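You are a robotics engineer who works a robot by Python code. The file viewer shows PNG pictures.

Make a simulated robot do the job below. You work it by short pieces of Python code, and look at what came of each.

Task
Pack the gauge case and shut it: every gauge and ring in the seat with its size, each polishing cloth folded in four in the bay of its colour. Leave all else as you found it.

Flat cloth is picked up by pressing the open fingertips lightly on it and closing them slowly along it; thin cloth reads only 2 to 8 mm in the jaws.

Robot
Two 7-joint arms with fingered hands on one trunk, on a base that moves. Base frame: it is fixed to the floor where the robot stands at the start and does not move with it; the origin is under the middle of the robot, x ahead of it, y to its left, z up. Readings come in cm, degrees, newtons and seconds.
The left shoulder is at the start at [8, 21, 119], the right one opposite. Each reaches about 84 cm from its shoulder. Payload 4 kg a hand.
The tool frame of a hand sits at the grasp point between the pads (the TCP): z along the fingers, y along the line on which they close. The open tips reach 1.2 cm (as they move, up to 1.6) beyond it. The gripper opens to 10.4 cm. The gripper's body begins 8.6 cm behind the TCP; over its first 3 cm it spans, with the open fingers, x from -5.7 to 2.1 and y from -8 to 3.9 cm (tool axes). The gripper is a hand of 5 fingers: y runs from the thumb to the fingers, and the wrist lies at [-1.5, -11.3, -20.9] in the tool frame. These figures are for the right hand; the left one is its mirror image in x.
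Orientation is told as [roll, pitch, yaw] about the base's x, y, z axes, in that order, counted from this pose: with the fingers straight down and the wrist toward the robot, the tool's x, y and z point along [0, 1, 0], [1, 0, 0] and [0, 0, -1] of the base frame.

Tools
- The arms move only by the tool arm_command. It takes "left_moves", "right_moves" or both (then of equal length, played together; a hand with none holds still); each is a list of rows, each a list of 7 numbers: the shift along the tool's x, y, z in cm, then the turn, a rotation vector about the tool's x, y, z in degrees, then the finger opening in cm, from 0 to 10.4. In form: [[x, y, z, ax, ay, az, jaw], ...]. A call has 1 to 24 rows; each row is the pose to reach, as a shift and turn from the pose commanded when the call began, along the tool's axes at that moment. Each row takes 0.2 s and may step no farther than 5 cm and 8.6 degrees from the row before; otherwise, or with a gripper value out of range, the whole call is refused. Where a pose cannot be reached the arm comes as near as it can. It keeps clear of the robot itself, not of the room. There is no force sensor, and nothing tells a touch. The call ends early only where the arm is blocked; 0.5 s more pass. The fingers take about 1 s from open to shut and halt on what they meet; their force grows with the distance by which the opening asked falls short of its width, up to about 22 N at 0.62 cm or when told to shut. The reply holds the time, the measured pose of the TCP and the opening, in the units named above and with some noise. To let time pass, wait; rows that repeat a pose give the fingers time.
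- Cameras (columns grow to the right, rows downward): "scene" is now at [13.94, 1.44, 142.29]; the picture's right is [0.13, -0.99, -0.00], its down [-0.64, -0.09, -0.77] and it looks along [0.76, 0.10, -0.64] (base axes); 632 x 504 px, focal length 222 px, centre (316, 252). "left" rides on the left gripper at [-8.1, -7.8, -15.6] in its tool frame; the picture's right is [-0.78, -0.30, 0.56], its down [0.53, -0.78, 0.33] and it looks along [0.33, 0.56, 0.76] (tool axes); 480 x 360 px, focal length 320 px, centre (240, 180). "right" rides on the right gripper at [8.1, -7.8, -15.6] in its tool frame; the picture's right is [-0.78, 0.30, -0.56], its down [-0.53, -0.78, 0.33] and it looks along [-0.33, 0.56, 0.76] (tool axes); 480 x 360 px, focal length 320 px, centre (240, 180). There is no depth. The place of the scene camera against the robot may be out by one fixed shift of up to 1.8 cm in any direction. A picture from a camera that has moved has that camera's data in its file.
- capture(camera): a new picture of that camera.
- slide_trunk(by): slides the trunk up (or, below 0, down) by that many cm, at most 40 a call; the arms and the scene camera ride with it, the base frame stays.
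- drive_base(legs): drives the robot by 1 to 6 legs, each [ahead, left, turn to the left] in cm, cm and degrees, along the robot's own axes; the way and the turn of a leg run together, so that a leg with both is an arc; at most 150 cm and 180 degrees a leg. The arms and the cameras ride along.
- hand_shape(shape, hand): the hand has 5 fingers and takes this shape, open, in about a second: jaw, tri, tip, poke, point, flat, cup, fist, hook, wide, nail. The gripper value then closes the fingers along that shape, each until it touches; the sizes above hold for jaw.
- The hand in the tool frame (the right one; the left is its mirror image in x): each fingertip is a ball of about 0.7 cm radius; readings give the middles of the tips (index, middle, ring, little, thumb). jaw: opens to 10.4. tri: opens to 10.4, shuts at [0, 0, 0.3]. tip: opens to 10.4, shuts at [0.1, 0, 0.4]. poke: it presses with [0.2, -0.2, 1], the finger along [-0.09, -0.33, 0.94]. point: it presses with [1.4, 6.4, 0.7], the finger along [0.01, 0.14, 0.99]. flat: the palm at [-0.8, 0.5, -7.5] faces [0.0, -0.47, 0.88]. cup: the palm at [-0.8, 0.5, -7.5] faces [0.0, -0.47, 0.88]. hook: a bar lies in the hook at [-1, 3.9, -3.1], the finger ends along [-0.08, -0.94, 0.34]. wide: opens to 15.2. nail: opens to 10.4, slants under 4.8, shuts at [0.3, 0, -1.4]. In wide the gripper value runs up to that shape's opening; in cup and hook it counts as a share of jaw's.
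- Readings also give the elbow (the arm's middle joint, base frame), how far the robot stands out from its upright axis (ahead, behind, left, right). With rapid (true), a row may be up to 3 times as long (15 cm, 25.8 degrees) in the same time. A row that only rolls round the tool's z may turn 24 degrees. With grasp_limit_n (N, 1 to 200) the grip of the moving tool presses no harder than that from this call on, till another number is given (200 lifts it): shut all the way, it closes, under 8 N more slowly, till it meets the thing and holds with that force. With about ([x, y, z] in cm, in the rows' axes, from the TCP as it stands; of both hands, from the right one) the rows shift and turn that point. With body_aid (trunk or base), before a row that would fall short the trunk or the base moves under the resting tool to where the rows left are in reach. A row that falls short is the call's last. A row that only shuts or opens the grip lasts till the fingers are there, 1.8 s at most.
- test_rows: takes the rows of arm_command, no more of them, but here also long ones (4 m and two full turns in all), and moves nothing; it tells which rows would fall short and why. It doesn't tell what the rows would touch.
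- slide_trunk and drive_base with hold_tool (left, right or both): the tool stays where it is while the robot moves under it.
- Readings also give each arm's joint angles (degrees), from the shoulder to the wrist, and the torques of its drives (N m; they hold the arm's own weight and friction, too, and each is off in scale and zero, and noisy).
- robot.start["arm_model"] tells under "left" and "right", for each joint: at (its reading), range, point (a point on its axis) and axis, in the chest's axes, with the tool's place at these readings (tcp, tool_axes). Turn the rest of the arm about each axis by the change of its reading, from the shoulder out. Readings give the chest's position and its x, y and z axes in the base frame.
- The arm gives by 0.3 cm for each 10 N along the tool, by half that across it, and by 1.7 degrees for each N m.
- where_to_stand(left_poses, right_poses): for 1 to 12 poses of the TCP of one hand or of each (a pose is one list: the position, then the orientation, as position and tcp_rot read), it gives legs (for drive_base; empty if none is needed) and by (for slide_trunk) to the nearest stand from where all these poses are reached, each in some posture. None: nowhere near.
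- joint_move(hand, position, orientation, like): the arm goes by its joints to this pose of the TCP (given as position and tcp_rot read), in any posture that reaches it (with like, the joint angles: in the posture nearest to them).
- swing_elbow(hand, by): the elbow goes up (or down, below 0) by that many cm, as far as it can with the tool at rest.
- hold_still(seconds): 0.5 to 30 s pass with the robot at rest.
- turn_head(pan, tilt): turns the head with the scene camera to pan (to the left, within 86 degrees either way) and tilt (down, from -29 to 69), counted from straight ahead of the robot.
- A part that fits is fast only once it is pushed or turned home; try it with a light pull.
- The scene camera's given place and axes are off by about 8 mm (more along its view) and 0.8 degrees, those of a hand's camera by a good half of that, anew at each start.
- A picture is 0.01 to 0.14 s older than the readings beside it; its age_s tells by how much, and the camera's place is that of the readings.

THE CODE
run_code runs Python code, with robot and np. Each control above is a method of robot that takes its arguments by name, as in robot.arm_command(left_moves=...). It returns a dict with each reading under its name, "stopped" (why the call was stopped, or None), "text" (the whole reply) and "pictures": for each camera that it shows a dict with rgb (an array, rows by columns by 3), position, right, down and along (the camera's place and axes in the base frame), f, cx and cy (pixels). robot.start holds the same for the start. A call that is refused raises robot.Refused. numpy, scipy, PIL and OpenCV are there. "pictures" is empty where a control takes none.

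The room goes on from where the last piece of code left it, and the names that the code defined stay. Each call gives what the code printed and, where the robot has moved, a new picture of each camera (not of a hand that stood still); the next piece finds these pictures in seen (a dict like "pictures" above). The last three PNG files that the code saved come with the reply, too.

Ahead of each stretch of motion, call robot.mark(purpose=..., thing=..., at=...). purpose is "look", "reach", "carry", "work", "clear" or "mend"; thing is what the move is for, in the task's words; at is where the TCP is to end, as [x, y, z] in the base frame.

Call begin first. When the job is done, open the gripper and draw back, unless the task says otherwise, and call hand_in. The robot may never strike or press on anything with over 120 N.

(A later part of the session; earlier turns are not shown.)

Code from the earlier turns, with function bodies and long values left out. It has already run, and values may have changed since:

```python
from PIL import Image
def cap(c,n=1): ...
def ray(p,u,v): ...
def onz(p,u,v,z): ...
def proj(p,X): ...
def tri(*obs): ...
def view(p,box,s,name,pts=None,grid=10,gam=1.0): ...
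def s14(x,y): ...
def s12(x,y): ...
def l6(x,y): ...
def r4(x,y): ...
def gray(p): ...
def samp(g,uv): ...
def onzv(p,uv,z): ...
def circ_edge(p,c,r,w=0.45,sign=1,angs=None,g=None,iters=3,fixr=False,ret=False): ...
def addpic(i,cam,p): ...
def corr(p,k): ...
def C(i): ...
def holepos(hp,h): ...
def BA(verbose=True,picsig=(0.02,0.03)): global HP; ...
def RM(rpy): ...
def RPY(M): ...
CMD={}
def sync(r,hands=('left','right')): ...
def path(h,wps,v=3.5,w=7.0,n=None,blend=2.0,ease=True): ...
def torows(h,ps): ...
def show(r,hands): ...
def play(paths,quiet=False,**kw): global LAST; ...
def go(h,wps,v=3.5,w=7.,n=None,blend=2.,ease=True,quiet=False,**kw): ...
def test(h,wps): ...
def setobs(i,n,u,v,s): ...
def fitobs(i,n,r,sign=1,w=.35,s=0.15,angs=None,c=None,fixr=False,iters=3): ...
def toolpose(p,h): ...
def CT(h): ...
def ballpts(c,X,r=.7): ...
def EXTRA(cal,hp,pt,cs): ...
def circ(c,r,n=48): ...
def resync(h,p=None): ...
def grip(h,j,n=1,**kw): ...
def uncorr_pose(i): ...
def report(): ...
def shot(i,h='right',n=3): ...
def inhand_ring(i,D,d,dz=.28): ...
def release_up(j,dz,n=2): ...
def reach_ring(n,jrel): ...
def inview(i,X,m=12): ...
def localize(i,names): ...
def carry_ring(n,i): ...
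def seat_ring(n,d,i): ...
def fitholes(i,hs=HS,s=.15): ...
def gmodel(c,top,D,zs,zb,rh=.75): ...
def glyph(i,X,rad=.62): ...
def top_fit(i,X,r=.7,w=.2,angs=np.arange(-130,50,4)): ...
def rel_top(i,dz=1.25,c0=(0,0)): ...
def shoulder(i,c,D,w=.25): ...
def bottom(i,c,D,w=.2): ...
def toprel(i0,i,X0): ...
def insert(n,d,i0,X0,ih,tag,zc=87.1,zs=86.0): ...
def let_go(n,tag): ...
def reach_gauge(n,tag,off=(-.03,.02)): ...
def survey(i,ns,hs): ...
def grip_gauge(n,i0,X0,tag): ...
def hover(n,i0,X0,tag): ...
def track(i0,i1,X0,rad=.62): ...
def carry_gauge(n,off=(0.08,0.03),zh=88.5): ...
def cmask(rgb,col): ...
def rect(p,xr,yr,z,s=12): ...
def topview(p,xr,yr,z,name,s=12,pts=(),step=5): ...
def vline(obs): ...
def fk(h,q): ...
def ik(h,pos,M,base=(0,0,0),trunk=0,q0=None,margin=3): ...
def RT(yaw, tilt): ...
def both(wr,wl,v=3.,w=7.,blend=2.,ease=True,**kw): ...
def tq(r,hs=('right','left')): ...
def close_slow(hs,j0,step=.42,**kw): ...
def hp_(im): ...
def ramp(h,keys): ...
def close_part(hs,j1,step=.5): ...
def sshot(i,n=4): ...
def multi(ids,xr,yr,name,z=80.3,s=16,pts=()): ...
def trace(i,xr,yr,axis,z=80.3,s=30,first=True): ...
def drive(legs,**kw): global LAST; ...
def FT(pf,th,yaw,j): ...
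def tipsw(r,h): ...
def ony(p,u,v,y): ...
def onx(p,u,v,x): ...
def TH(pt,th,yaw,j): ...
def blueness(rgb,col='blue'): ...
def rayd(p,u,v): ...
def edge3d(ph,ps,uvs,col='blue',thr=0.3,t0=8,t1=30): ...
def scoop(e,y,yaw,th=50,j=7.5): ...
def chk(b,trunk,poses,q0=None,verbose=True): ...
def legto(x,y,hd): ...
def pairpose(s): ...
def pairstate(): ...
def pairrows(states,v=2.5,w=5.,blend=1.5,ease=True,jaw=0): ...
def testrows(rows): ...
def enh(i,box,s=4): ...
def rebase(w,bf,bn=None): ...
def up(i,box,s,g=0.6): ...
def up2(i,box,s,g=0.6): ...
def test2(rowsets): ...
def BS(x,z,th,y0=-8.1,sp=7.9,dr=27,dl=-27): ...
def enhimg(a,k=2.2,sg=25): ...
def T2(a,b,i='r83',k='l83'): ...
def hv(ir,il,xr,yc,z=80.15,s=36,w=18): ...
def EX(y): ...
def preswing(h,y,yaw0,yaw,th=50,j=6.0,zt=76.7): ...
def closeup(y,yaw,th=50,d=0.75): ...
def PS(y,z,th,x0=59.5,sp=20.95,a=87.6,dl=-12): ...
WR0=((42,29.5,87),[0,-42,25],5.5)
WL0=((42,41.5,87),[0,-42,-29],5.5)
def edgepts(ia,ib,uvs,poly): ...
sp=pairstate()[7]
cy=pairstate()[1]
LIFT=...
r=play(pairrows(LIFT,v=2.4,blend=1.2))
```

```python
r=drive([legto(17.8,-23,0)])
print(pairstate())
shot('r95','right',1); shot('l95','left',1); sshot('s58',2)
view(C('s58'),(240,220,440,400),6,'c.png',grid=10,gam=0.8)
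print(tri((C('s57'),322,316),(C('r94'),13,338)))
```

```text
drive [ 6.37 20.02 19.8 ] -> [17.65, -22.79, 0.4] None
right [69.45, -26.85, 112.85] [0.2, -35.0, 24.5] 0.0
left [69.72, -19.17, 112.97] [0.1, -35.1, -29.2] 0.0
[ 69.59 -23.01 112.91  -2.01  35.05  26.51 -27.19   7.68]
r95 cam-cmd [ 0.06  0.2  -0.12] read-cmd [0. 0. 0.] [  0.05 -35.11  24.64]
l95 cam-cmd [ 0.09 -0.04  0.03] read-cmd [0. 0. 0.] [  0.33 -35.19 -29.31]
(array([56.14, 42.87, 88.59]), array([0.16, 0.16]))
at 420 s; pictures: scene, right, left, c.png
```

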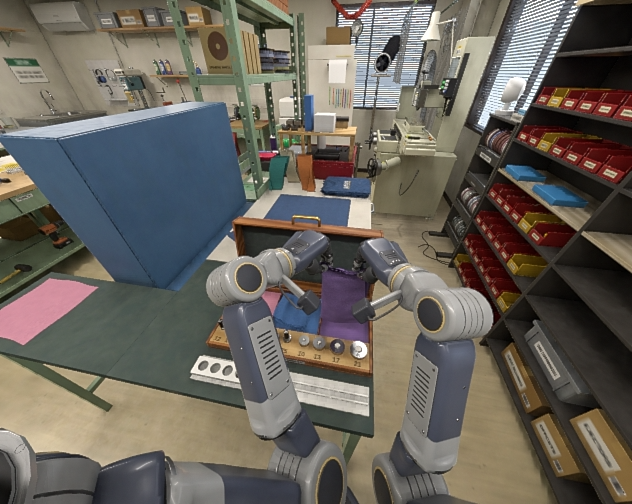

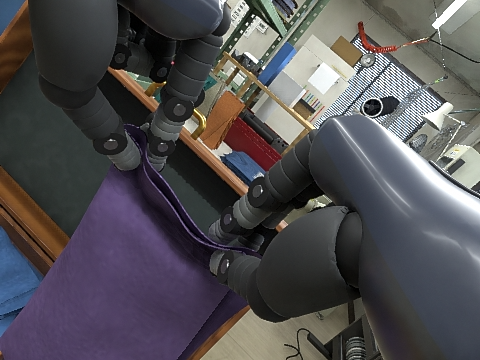

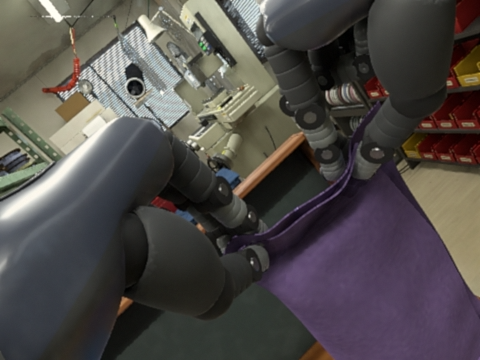

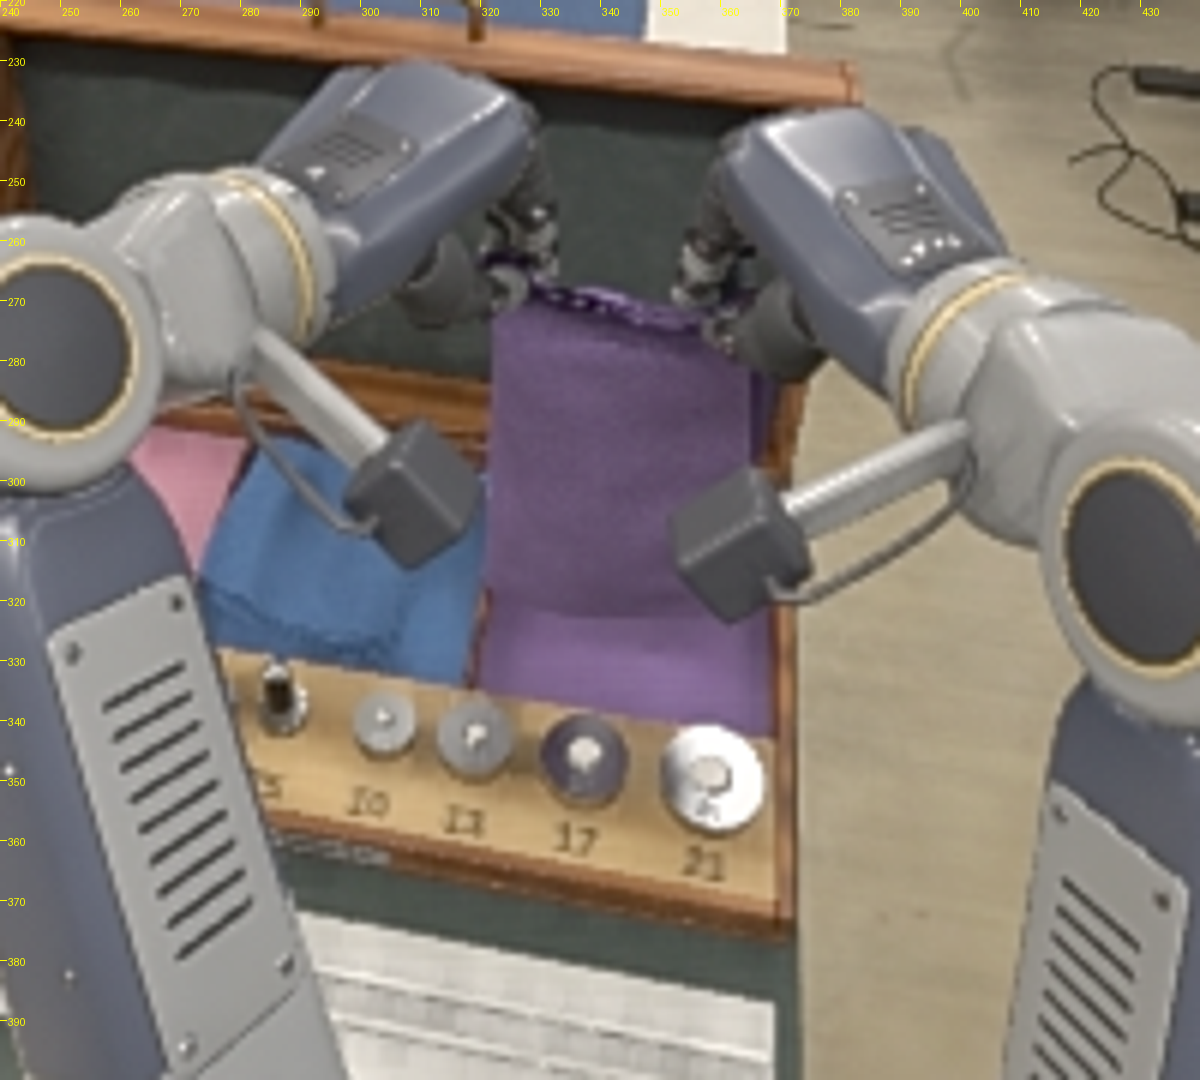

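```python
robot.mark(purpose='work',thing='purple polishing cloth',at=[84.6,-29,92])
def BS(x,z,th,y0=-24.7,sp=7.6,dr=27,dl=-27): return [x,y0-0.042*(x-70),z,-2.4,th,dr,dl,sp]
rows=pairrows([BS(69.2,108.5,35),BS(69.0,105.2,34),BS(72.3,102.4,33),BS(76.7,99.2,32),BS(80.6,96.0,31),BS(83.1,93.8,30),BS(84.8,92.0,30)],v=1.7,blend=1.0)
t=test2(rows); print(t)
assert t==['every row is in reach']
r=play(rows)
shot('r96','right',2); shot('l96','left',2); sshot('s59',6)
view(C('s59'),(280,240,410,360),8,'c.png',grid=10,gam=0.8)
Image.fromarray(np.hstack([enhimg(np.array(topview(C(i),(65,91),(-37,-14),81.3,None,s=26)),1.8) for i in('s59','l96')])).save('a.png')
```

```text
['every row is in reach']
right [84.72, -29.07, 92.07] [0.4, -30.1, 24.2] w 0.0 | cmd [ 84.64 -29.12  92.  ] [  0.  -30.   24.6] q [-21.4, 29.1, 22.2, 74.2, 24.4, -41.7, -37.6]
left [85.09, -21.49, 92.15] [0.0, -30.3, -29.3] w 0.0 | cmd [ 84.96 -21.52  92.  ] [  0.  -30.  -29.4] q [-43.2, 42.2, 57.7, 69.0, 18.5, -46.2, -60.0]
r96 cam-cmd [ 0.19  0.1  -0.05] read-cmd [0.08 0.05 0.07] [  0.33 -30.01  24.24]
l96 cam-cmd [ 0.08 -0.04  0.07] read-cmd [0.13 0.03 0.15] [ -0.02 -30.34 -29.29]
at 425 s; pictures: scene, right, left, c.png, a.png
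```

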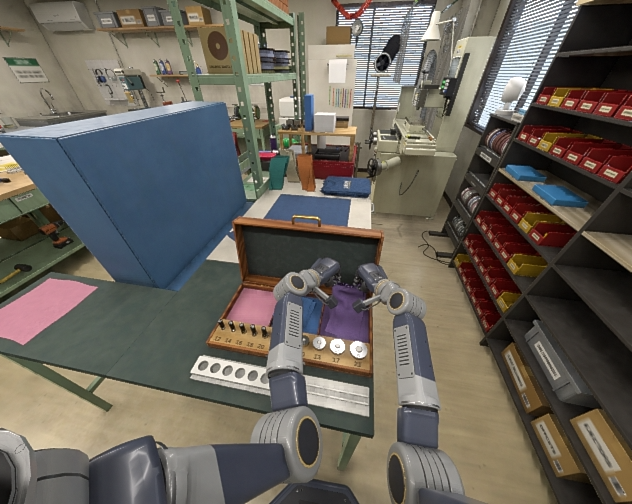

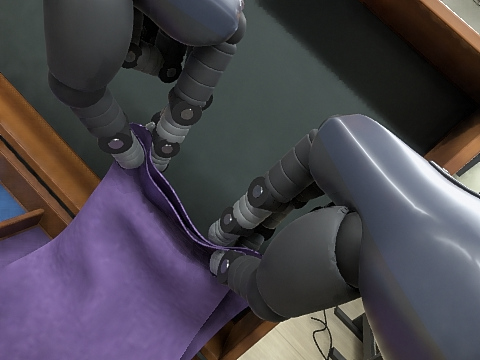

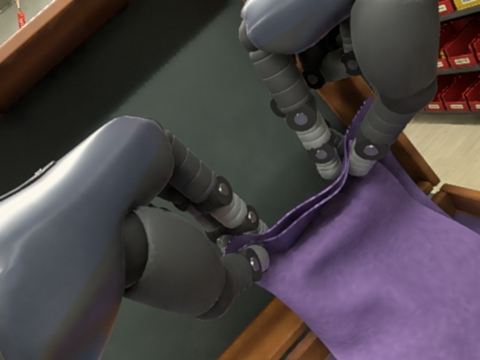

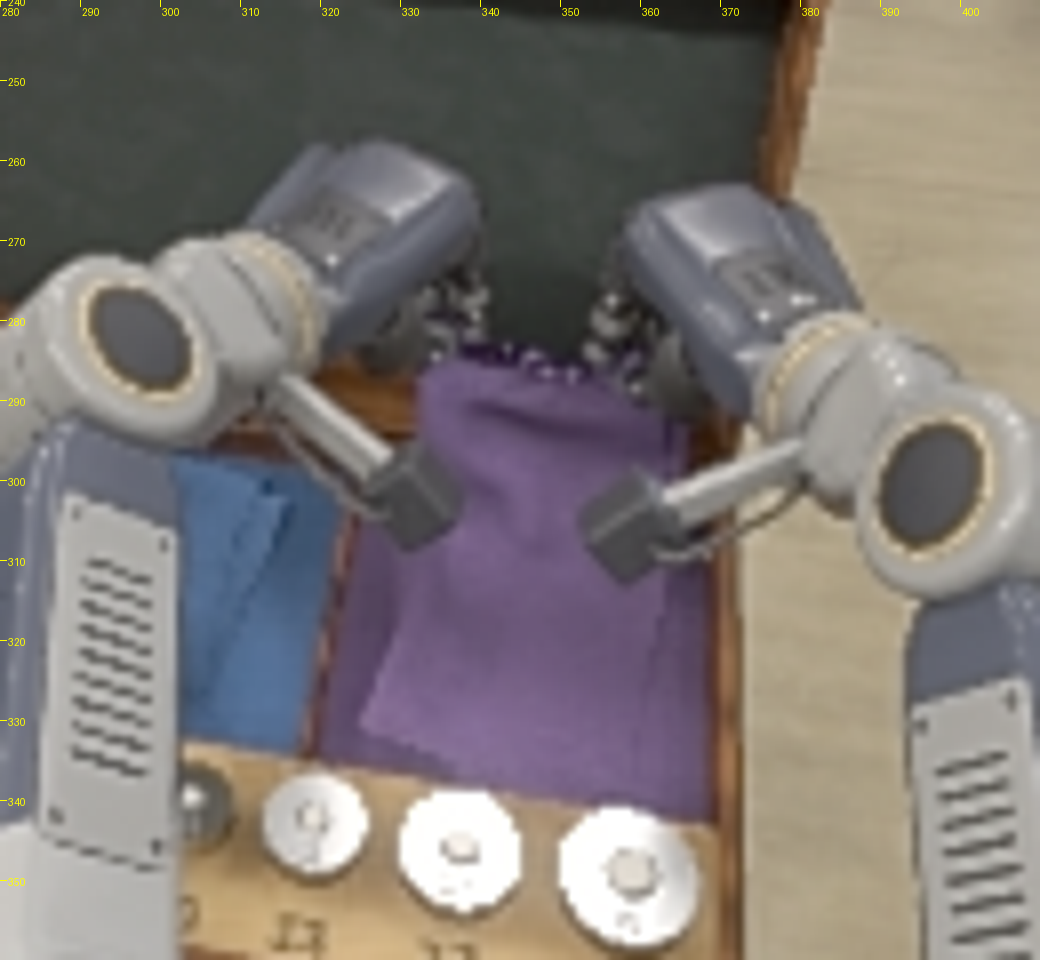

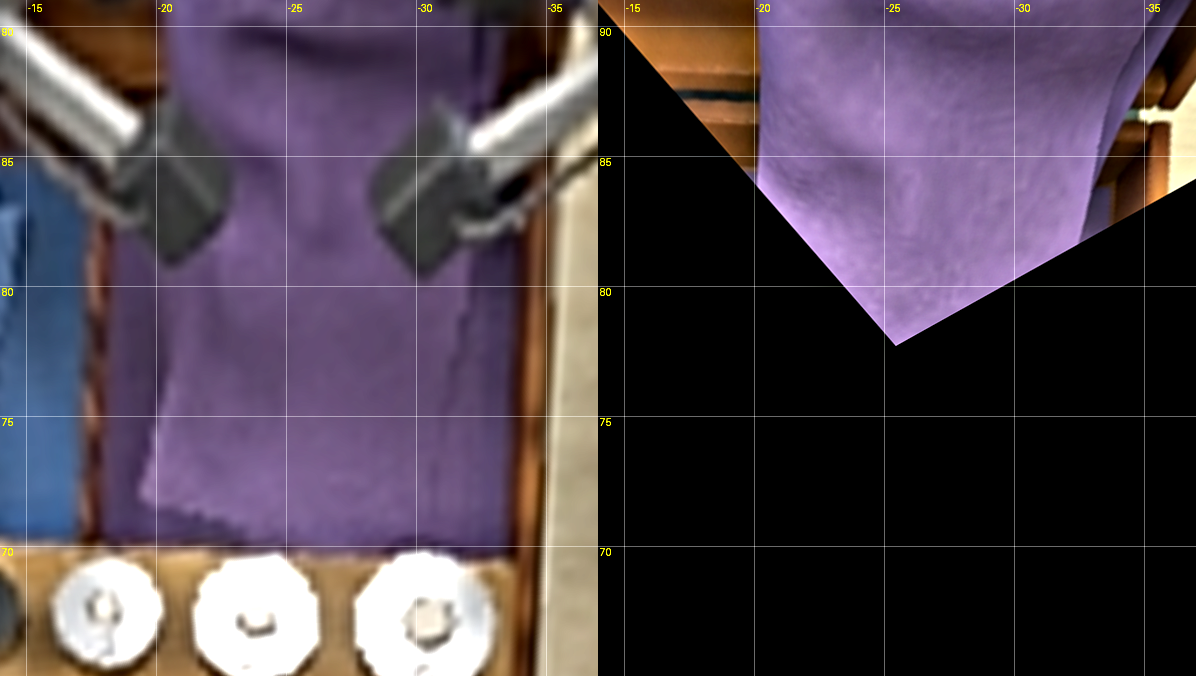

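```python
robot.mark(purpose='work',thing='purple polishing cloth',at=[73,-28.5,85])
rows=pairrows([BS(82.0,91.6,30,-24.6),BS(77.0,89.3,33,-24.5),BS(73.3,85.4,36,-24.4)],v=1.4,blend=1.2)
t=test2(rows); print(t)
assert t==['every row is in reach']
r=play(rows)
shot('r97','right',2); shot('l97','left',2)
Image.fromarray((255*(np.hstack([C('l97')['rgb'],C('r97')['rgb']])/255.)**0.6).astype(np.uint8)).resize((1920,720),Image.BICUBIC).save('b.png')
Image.fromarray(np.hstack([enhimg(np.array(topview(C(i),(65,91),(-37,-14),81.3,None,s=26)),1.6) for i in('r97','l97')])).save('a.png')
```

```text
['every row is in reach']
right [73.29, -28.26, 85.35] [0.0, -36.1, 24.4] w 0.0 | cmd [ 73.14 -28.34  85.4 ] [ -0.  -36.   24.6] q [-28.5, 1.7, 18.5, 88.1, 38.7, -21.6, -41.4]
left [73.56, -20.63, 85.38] [0.1, -36.3, -29.2] w 0.0 | cmd [ 73.46 -20.74  85.4 ] [  0.  -36.  -29.4] q [-70.6, 10.5, 66.4, 84.6, 46.5, -28.9, -60.0]
r97 cam-cmd [0.2  0.17 0.02] read-cmd [ 0.15  0.08 -0.05] [ -0.13 -36.19  24.48]
l97 cam-cmd [ 0.19 -0.09  0.12] read-cmd [ 0.1   0.11 -0.02] [  0.06 -36.32 -29.28]
at 428 s; pictures: scene, right, left, b.png, a.png
```

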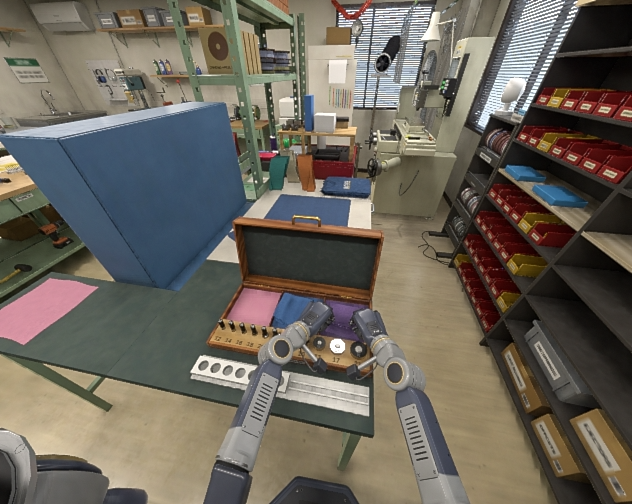

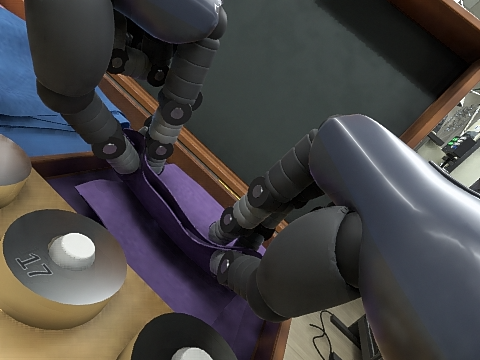

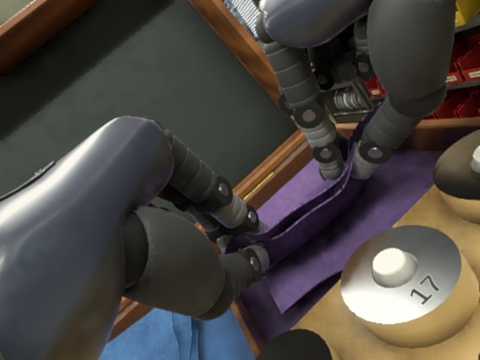

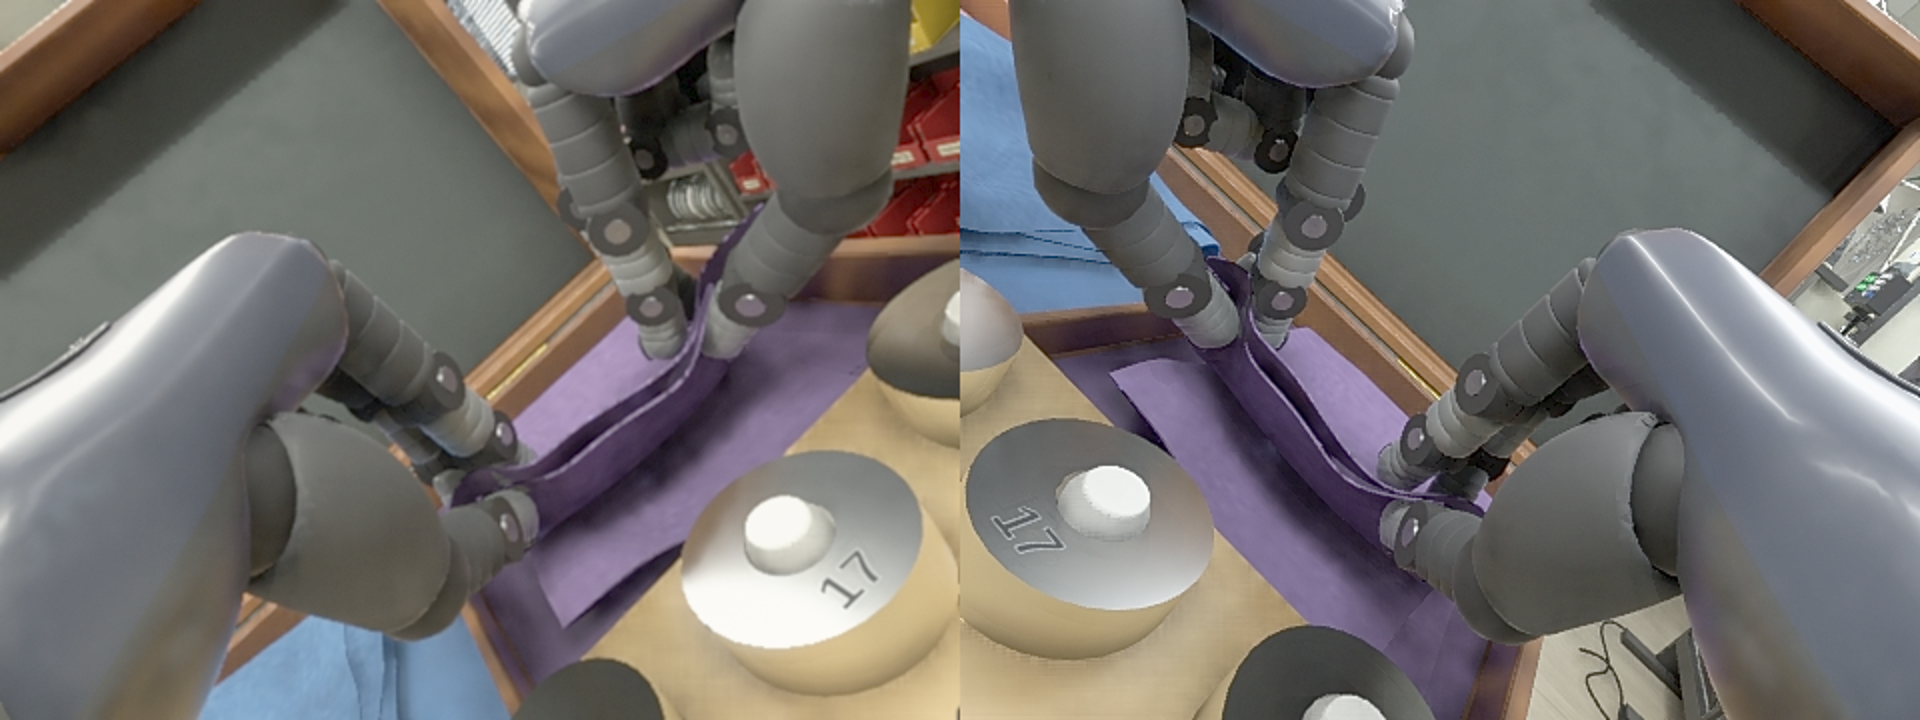

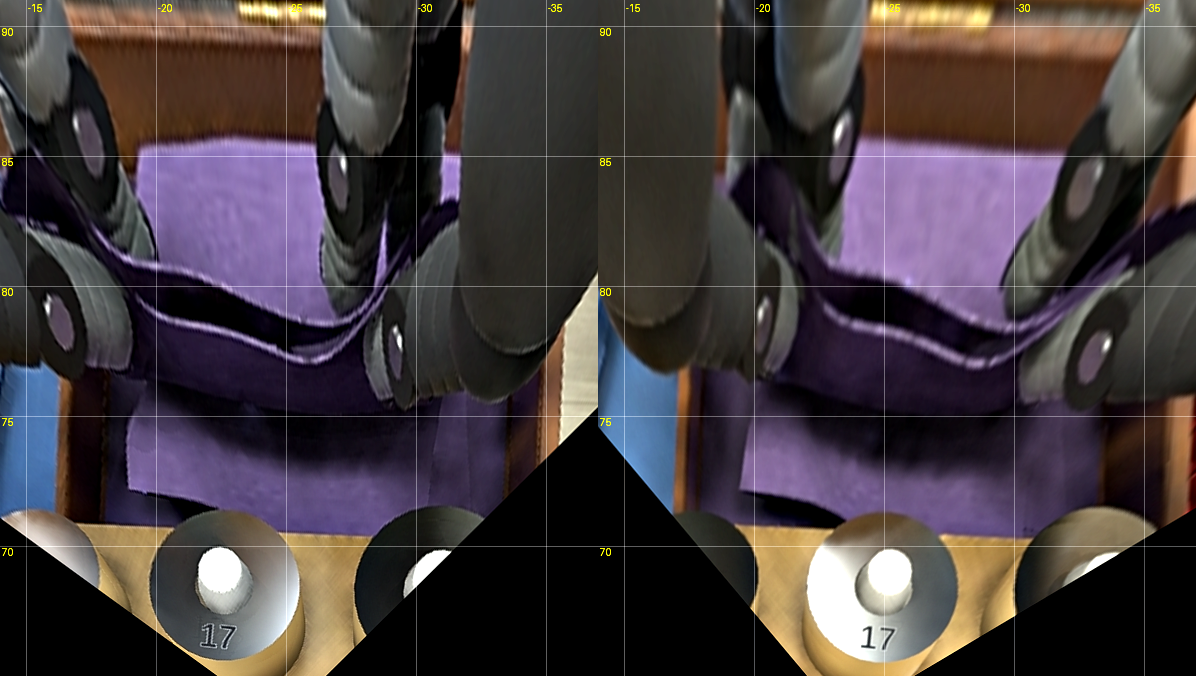

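```python
r=play(pairrows([[72.7,-24.5,84.0,-6,40,28,-25,7.6]],v=0.8,ease=False),quiet=True)
robot.mark(purpose='clear',thing='purple polishing cloth',at=[68,-30,94])
s=pairstate()
r=play({h:[(CMD[h][0],CMD[h][1],j) for j in(1.0,2.0,2.0)] for h in('right','left')},quiet=True)
t=s.copy(); t[0]-=1.6; t[2]+=1.7; t[7]+=2.0; u=t.copy(); u[0]-=3; u[2]+=8.5; u[7]+=5; u[4]=30
r=play(pairrows([t,u],v=1.6,blend=1.,jaw=2.0))
shot('r98','right'); shot('l98','left'); sshot('s60',8)
view(C('s60'),(280,260,410,380),8,'c.png',grid=10,gam=0.8)
Image.fromarray((255*(np.hstack([C('l98')['rgb'],C('r98')['rgb']])/255.)**0.6).astype(np.uint8)).resize((1920,720),Image.BICUBIC).save('b.png')
```

```text
right [67.49, -31.56, 94.28] [0.0, -30.2, 21.8] w 2.34 | cmd [ 67.34 -31.76  94.2 ] [ -0. -30.  22.] q [-21.1, -3.9, 12.8, 114.6, 17.6, -45.3, -17.0]
left [69.04, -17.11, 94.18] [0.1, -30.0, -31.3] w 1.99 | cmd [ 68.86 -17.24  94.2 ] [  0. -30. -31.] q [-68.9, 7.8, 65.8, 108.2, 28.5, -53.5, -36.7]
r98 cam-cmd [0.22 0.21 0.03] read-cmd [0.15 0.2  0.08] [ -0.02 -30.31  21.92]
l98 cam-cmd [0.11 0.02 0.17] read-cmd [ 0.18  0.13 -0.02] [  0.1  -30.07 -31.21]
at 434 s; pictures: scene, right, left, c.png, b.png
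```

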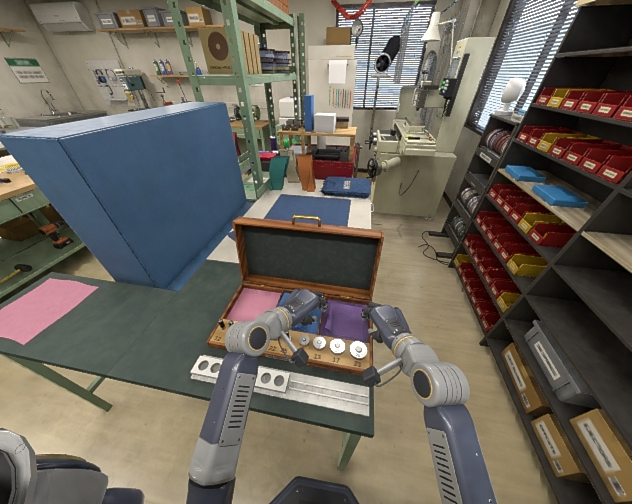

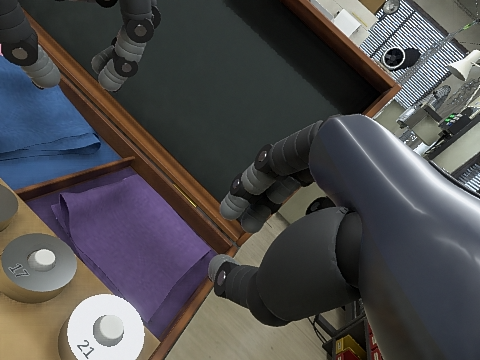

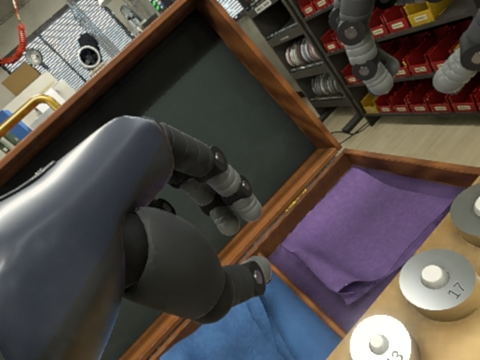

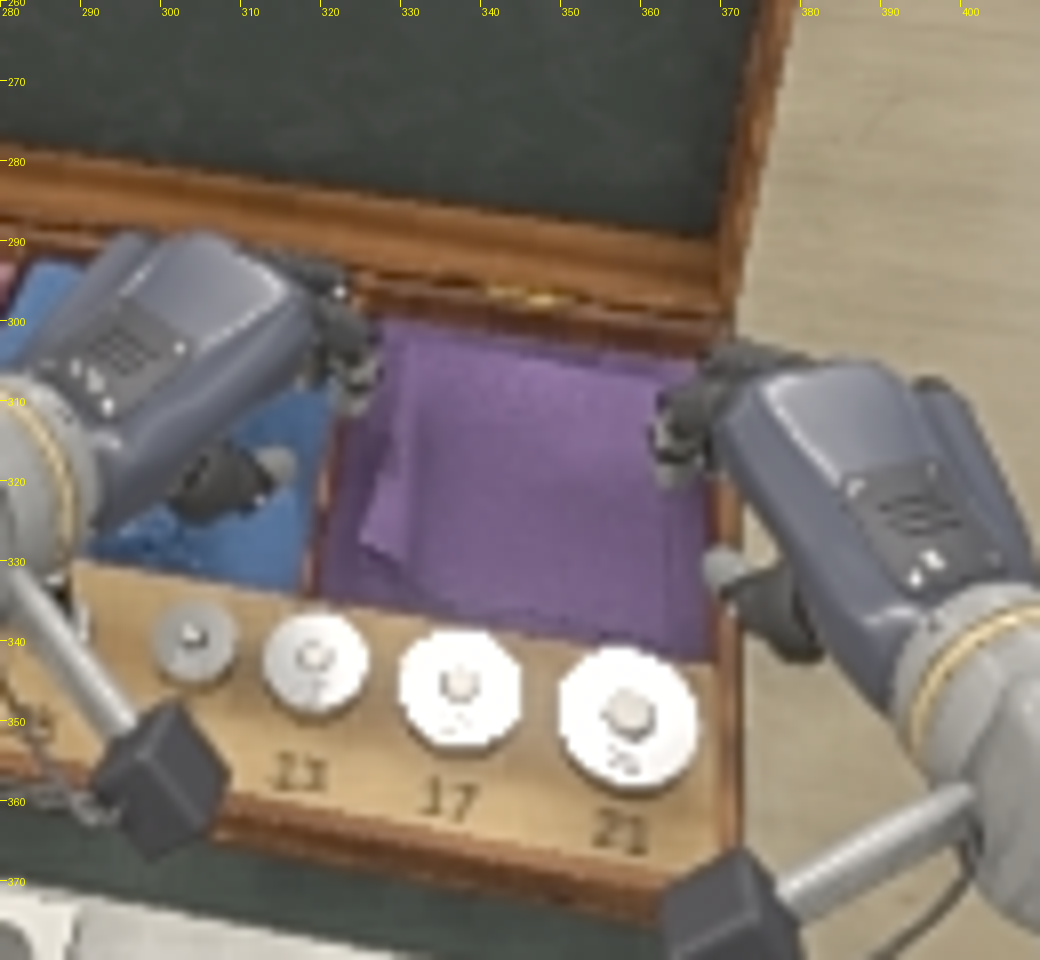

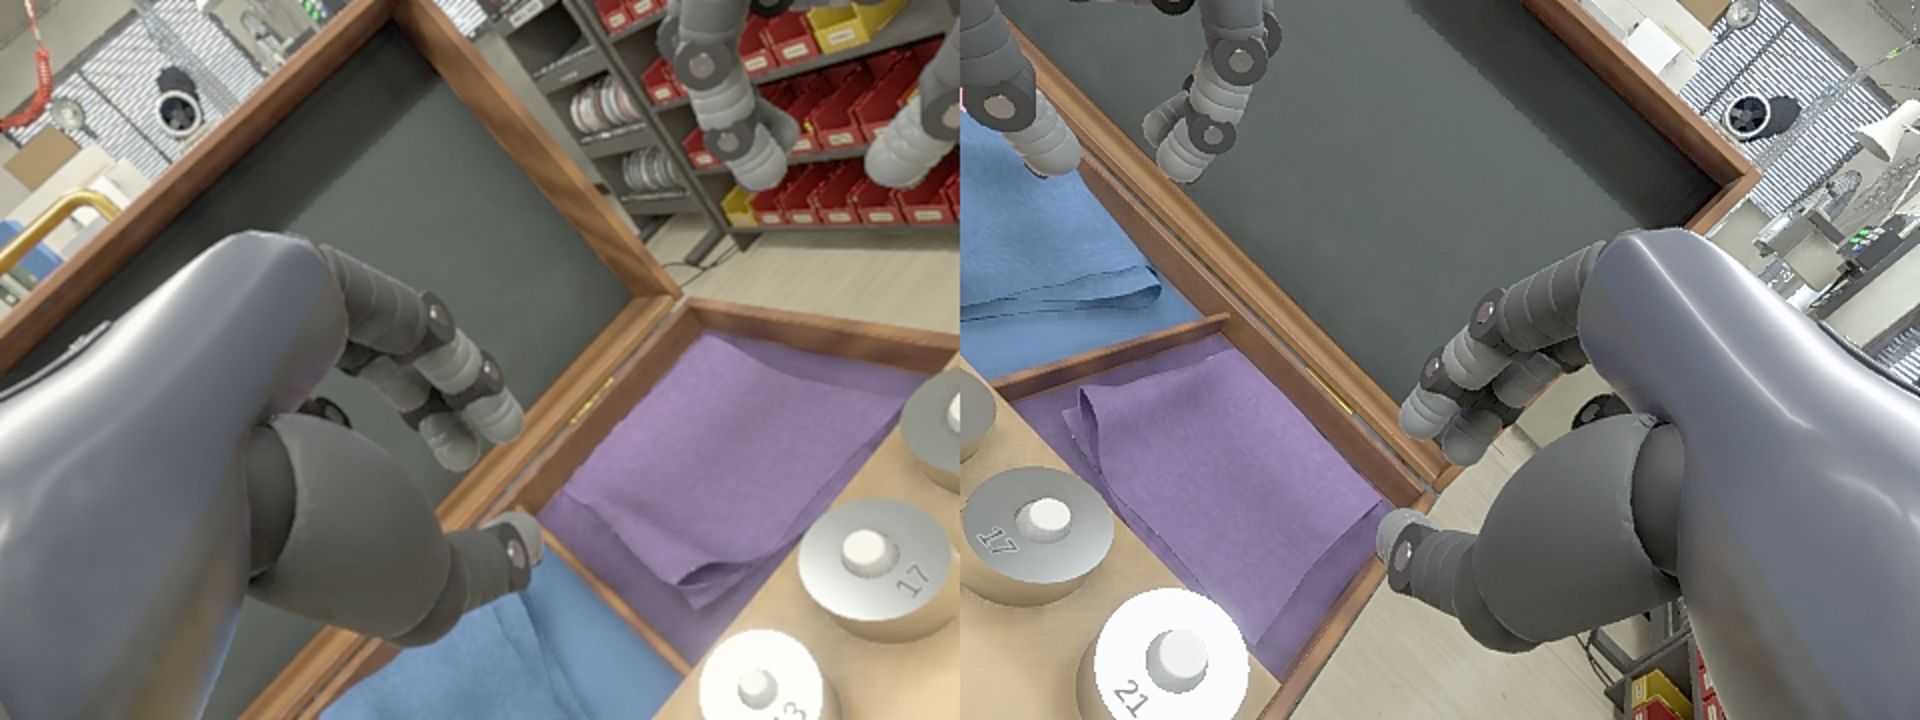

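```python
robot.mark(purpose='reach',thing='pink polishing cloth',at=[58.7,77.2,82.6])
bf=(5.4,87.7,0)
WR=[((58.7,77.2,82.6),[0,-1,5],0.8),((52.9,77.4,81),[0,-1,5],0.8),((51,77.4,86),[0,-15,3],3),((46,77.4,82),[0,-45,2],6),((52,77.4,79.5),[0,-50,2],6),((55,77.4,95),[0,-36,2],0),((57,77.4,107),[0,-30,2],0)]
WL=[((60.3,97.9,82.6),[0,-1,-11],0.8),((54,98.1,81),[0,-1,-11],0.8),((52,98.1,86),[0,-15,-9],3),((47,98.3,82),[0,-45,-8],6),((53,98.3,79.5),[0,-50,-8],6),((56,98.3,95),[0,-36,-8],0),((58,98.3,107),[0,-30,-8],0)]
print(test2({'right':[rebase(w,bf) for w in WR],'left':[rebase(w,bf) for w in WL]}))
r=drive([legto(*bf)])
r=both([((57.8,77.4,88),[0,-8,8],0.8),WR[0]],[((59.5,97,88),[0,-8,-15],0.8),WL[0]],v=2.8,w=7.5)
shot('r99','right'); shot('l99','left'); tq(r)
hv('r99','l99',(47,63),(80,95))
```

```text
['every row is in reach']
drive [ 17.66 -22.79   0.4 ] -> [5.56, 87.48, 0.2] None
right [55.19, 78.41, 94.25] [0.1, -30.2, 21.3] 2.34
left [56.86, 92.96, 94.32] [0.2, -30.0, -31.8] 1.99
right [58.67, 77.39, 82.7] [0.2, -1.1, 5.1] w 0.7 | cmd [58.7 77.2 82.6] [-0. -1.  5.] q [-22.7, 14.9, 10.8, 89.0, -7.0, -65.5, 6.8]
left [60.28, 97.94, 82.63] [-0.3, -1.0, -11.0] w 0.84 | cmd [60.3 97.9 82.6] [  0.  -1. -11.] q [-55.6, 29.7, 64.4, 85.3, -12.6, -62.7, -22.9]
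r99 cam-cmd [0.13 0.21 0.02] read-cmd [-0.03  0.19  0.1 ] [ 0.19 -1.42  5.05]
l99 cam-cmd [ 0.19 -0.04  0.09] read-cmd [-0.02  0.04  0.03] [ -0.22  -1.05 -10.98]
right tq [-1.33, 9.89, -0.57, 7.88, -0.28, 0.7, 0.17] tips [[0.92, 1.07, 0.39], [-1.0, 1.1, 0.45], [0.08, -1.08, 0.3]]
left tq [-0.51, 8.14, -2.3, 6.02, 0.24, 0.75, 0.04] tips [[-0.88, 1.16, 0.43], [0.9, 1.1, 0.35], [-0.06, -1.1, 0.31]]
at 443 s; pictures: scene, right, left, a.png
```

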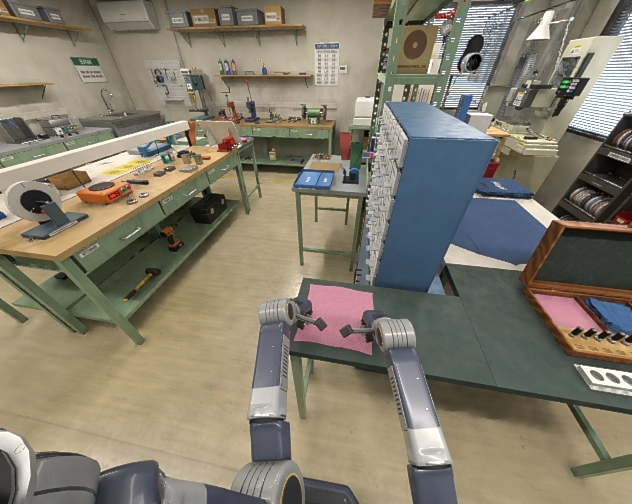

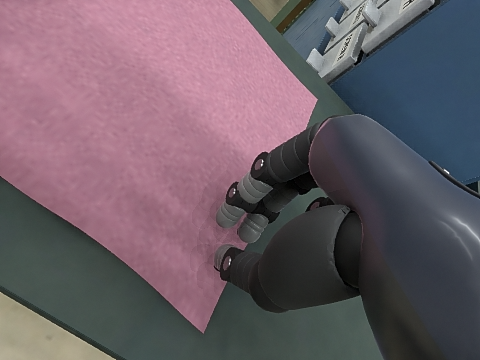

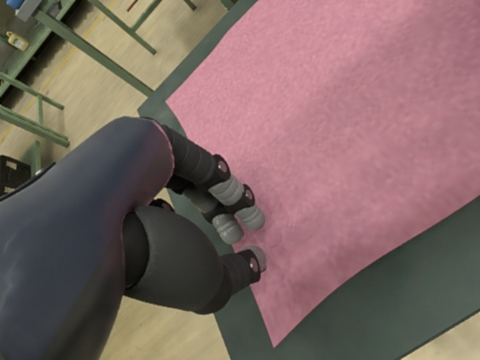

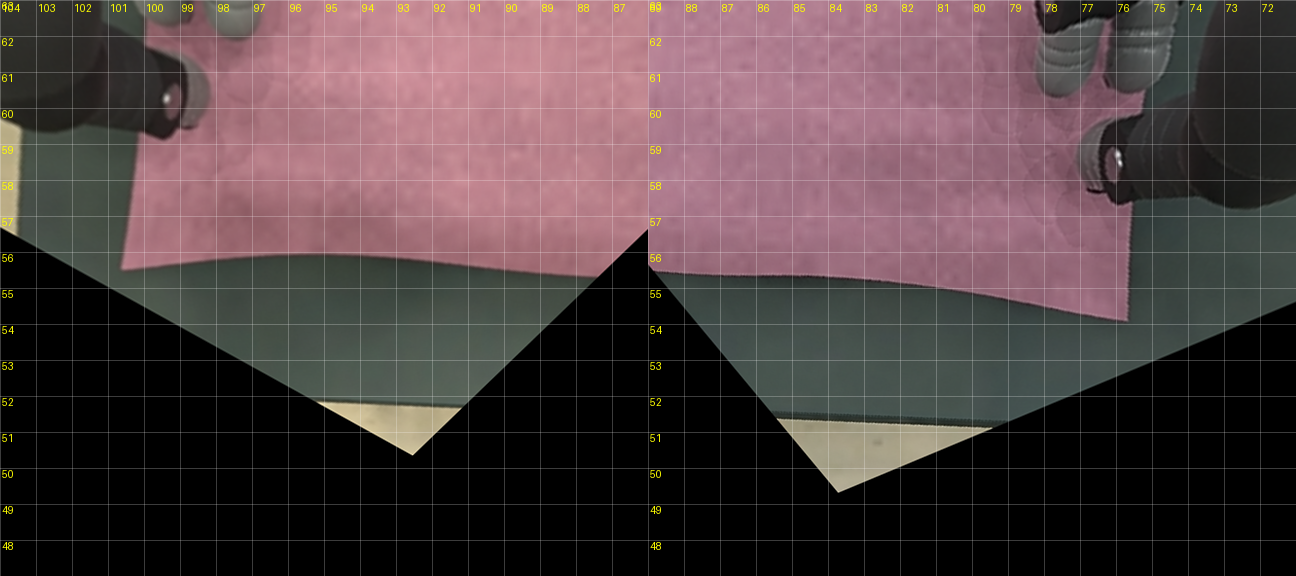

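```python
import inspect
print(CMD)
print(WR0,WL0)
print(preswing('right',77.6,5,2))
print(closeup(77.6,2))
```

```text
{'left': [array([60.3, 97.9, 82.6]), array([[ 0.19,  0.98,  0.02],
       [ 0.98, -0.19, -0.  ],
       [ 0.  ,  0.02, -1.  ]]), 0.8], 'right': [array([58.7, 77.2, 82.6]), array([[-0.09,  1.  ,  0.02],
       [ 1.  ,  0.09,  0.  ],
       [-0.  ,  0.02, -1.  ]]), 0.8]}
((42, 29.5, 87), [0, -42, 25], 5.5) ((42, 41.5, 87), [0, -42, -29], 5.5)
[((np.float64(58.40000000000003), np.float64(77.20000000000002), 84.0), [0, -4, 5], 1.5), (array([47.99, 77.5 , 85.47]), array([[-0.03,  0.88,  0.47],
       [ 1.  ,  0.03,  0.02],
       [ 0.  ,  0.47, -0.88]]), 4.5), (array([48.98, 77.68, 80.85]), array([[-0.03,  0.68,  0.73],
       [ 1.  ,  0.02,  0.03],
       [ 0.  ,  0.73, -0.68]]), 6.0), (array([50.22, 77.68, 79.77]), array([[-0.03,  0.64,  0.77],
       [ 1.  ,  0.02,  0.03],
       [-0.  ,  0.77, -0.64]]), 6.0), (array([52.52, 77.68, 79.77]), array([[-0.03,  0.64,  0.77],
       [ 1.  ,  0.02,  0.03],
       [-0.  ,  0.77, -0.64]]), 6.0)]
[(array([52.42, 77.67, 81.17]), array([[-0.03,  0.64,  0.77],
       [ 1.  ,  0.02,  0.03],
       [-0.  ,  0.77, -0.64]]), 5.2, 3), (array([51.64, 77.64, 81.65]), array([[-0.03,  0.64,  0.77],
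       [ 1.  ,  0.02,  0.03],
       [-0.  ,  0.77, -0.64]]), 2.8, 3), (array([50.7 , 77.61, 80.93]), array([[-0.03,  0.64,  0.77],
       [ 1.  ,  0.02,  0.03],
       [-0.  ,  0.77, -0.64]]), 0, 5), (None, None, 0, 1)]
at 443 s; pictures: none, as the robot has not moved
```

```python
robot.mark(purpose="work", thing="pink polishing cloth", at=[52.9,77.8,80.88])
Rr=CMD['right'][1].copy(); Rl=CMD['left'][1].copy()
pr=ramp('right',[(np.array([58.9,77.6,80.88]),Rr,0.8,3),(np.array([52.9,77.8,80.88]),Rr,0.8,7)])
pl=ramp('left',[(np.array([60.3,98.3,80.95]),Rl,0.8,3),(np.array([53.7,98.55,80.95]),Rl,0.8,7)])
r=play({'right':pr,'left':pl})
shot('r100','right');shot('l100','left');sshot('s61')
hv('r100','l100',(44,62),(77.5,98.5))
```

```text
right [53.14, 78.13, 81.22] [0.3, -1.7, 4.9] w 0.8 | cmd [52.9  77.8  80.88] [-0. -1.  5.] q [-26.0, 4.1, 8.7, 97.6, -8.8, -63.6, 13.2]
left [53.84, 98.56, 81.26] [-0.4, -1.3, -11.0] w 0.74 | cmd [53.7  98.55 80.95] [ -0.  -1. -11.] q [-74.7, 12.1, 71.6, 97.0, -4.9, -62.7, -10.4]
r100 cam-cmd [0.41 0.28 0.38] read-cmd [0.24 0.33 0.34] [ 0.26 -1.81  5.03]
l100 cam-cmd [ 0.32 -0.1   0.29] read-cmd [0.14 0.01 0.31] [ -0.17  -1.53 -10.89]
at 445 s; pictures: scene, right, left, a.png
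```

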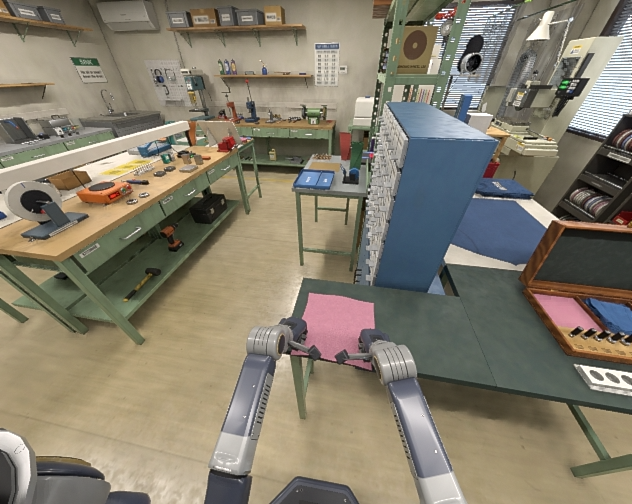

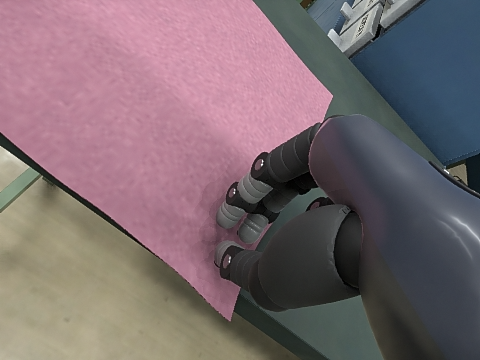

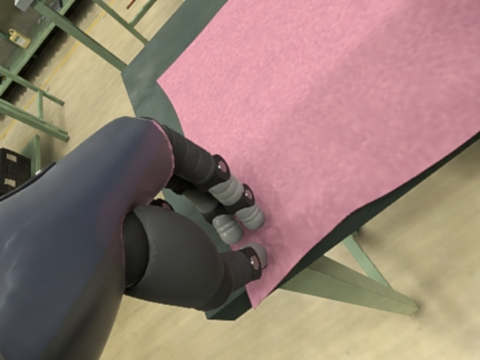

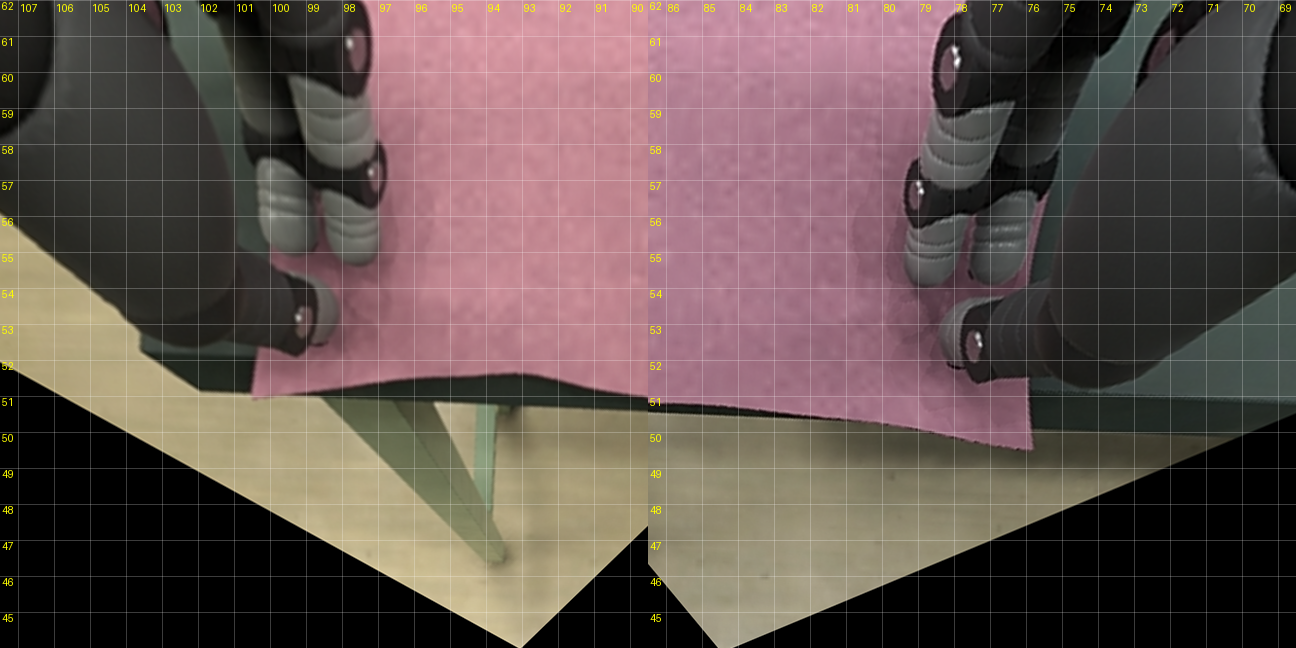

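```python
for i in range(78,101):
    try:
        p=C('r%d'%i); print(i, np.round(p['position'],1), end=' | ')
    except Exception as e: print(i,'-',end=' | ')
    try:
        p=C('l%d'%i); print(np.round(p['position'],1))
    except Exception as e: print('-')
```

```text
78 [30.2 34.  84.7] | [30.5 43.1 84.7]
79 [ 40.1  29.2 120.4] | [ 37.5  36.3 120.5]
80 [ 55.1 -11.8 120.4] | [ 55.1  -4.2 120.4]
81 [ 69.  -11.2 100.9] | [ 69.1  -4.5 100.9]
82 [ 58.8 -10.7  94.3] | [58.9 -3.3 94.4]
83 [ 53.  -11.7 103.9] | [ 54.9   1.  104. ]
84 [49.  56.7 98.1] | [49.8 63.9 97.9]
85 [43.5 56.9 96.5] | [43.7 64.3 96.7]
86 [34.4 57.1 84. ] | [34.5 64.8 83.9]
87 [32.5 57.  85.3] | [32.9 65.3 85.2]
88 [ 41.7  57.1 117.3] | [ 41.9  65.  117. ]
89 [ 63.1  29.6 101.9] | [ 54.3  28.7 101.9]
90 [62.  14.4 90.1] | [52.5 13.8 90.1]
91 [61.8 10.8 95.2] | [52.3 10.4 94.9]
92 [28.5 31.  83.4] | [28.8 41.6 83.2]
93 [30.3 31.7 84.7] | [30.5 40.8 84.6]
94 [ 39.9  28.8 121.3] | [ 37.7  35.8 121.4]
95 [ 52.5 -25.8 121.1] | [ 52.7 -18.7 121.3]
96 [ 68.6 -27.8 101.7] | [ 68.6 -21.3 101.7]
97 [ 56.2 -27.3  93.5] | [ 56.4 -20.1  93.6]
98 [ 51.3 -29.6 103.8] | [ 52.6 -16.5 104. ]
99 [50.3 84.5 98. ] | [51.3 91.8 98.2]
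100 [44.6 85.1 96.5] | [44.7 92.4 96.6]
at 445 s; pictures: none, as the robot has not moved
```

```python
hv('r85','l85',(44,62),(49.5,70.5))
from PIL import Image
a=Image.open('a.png'); a.save('b.png')
hv('r99','l99',(48,66),(77.5,98.5))
```

```text
at 445 s; pictures: b.png, a.png
```

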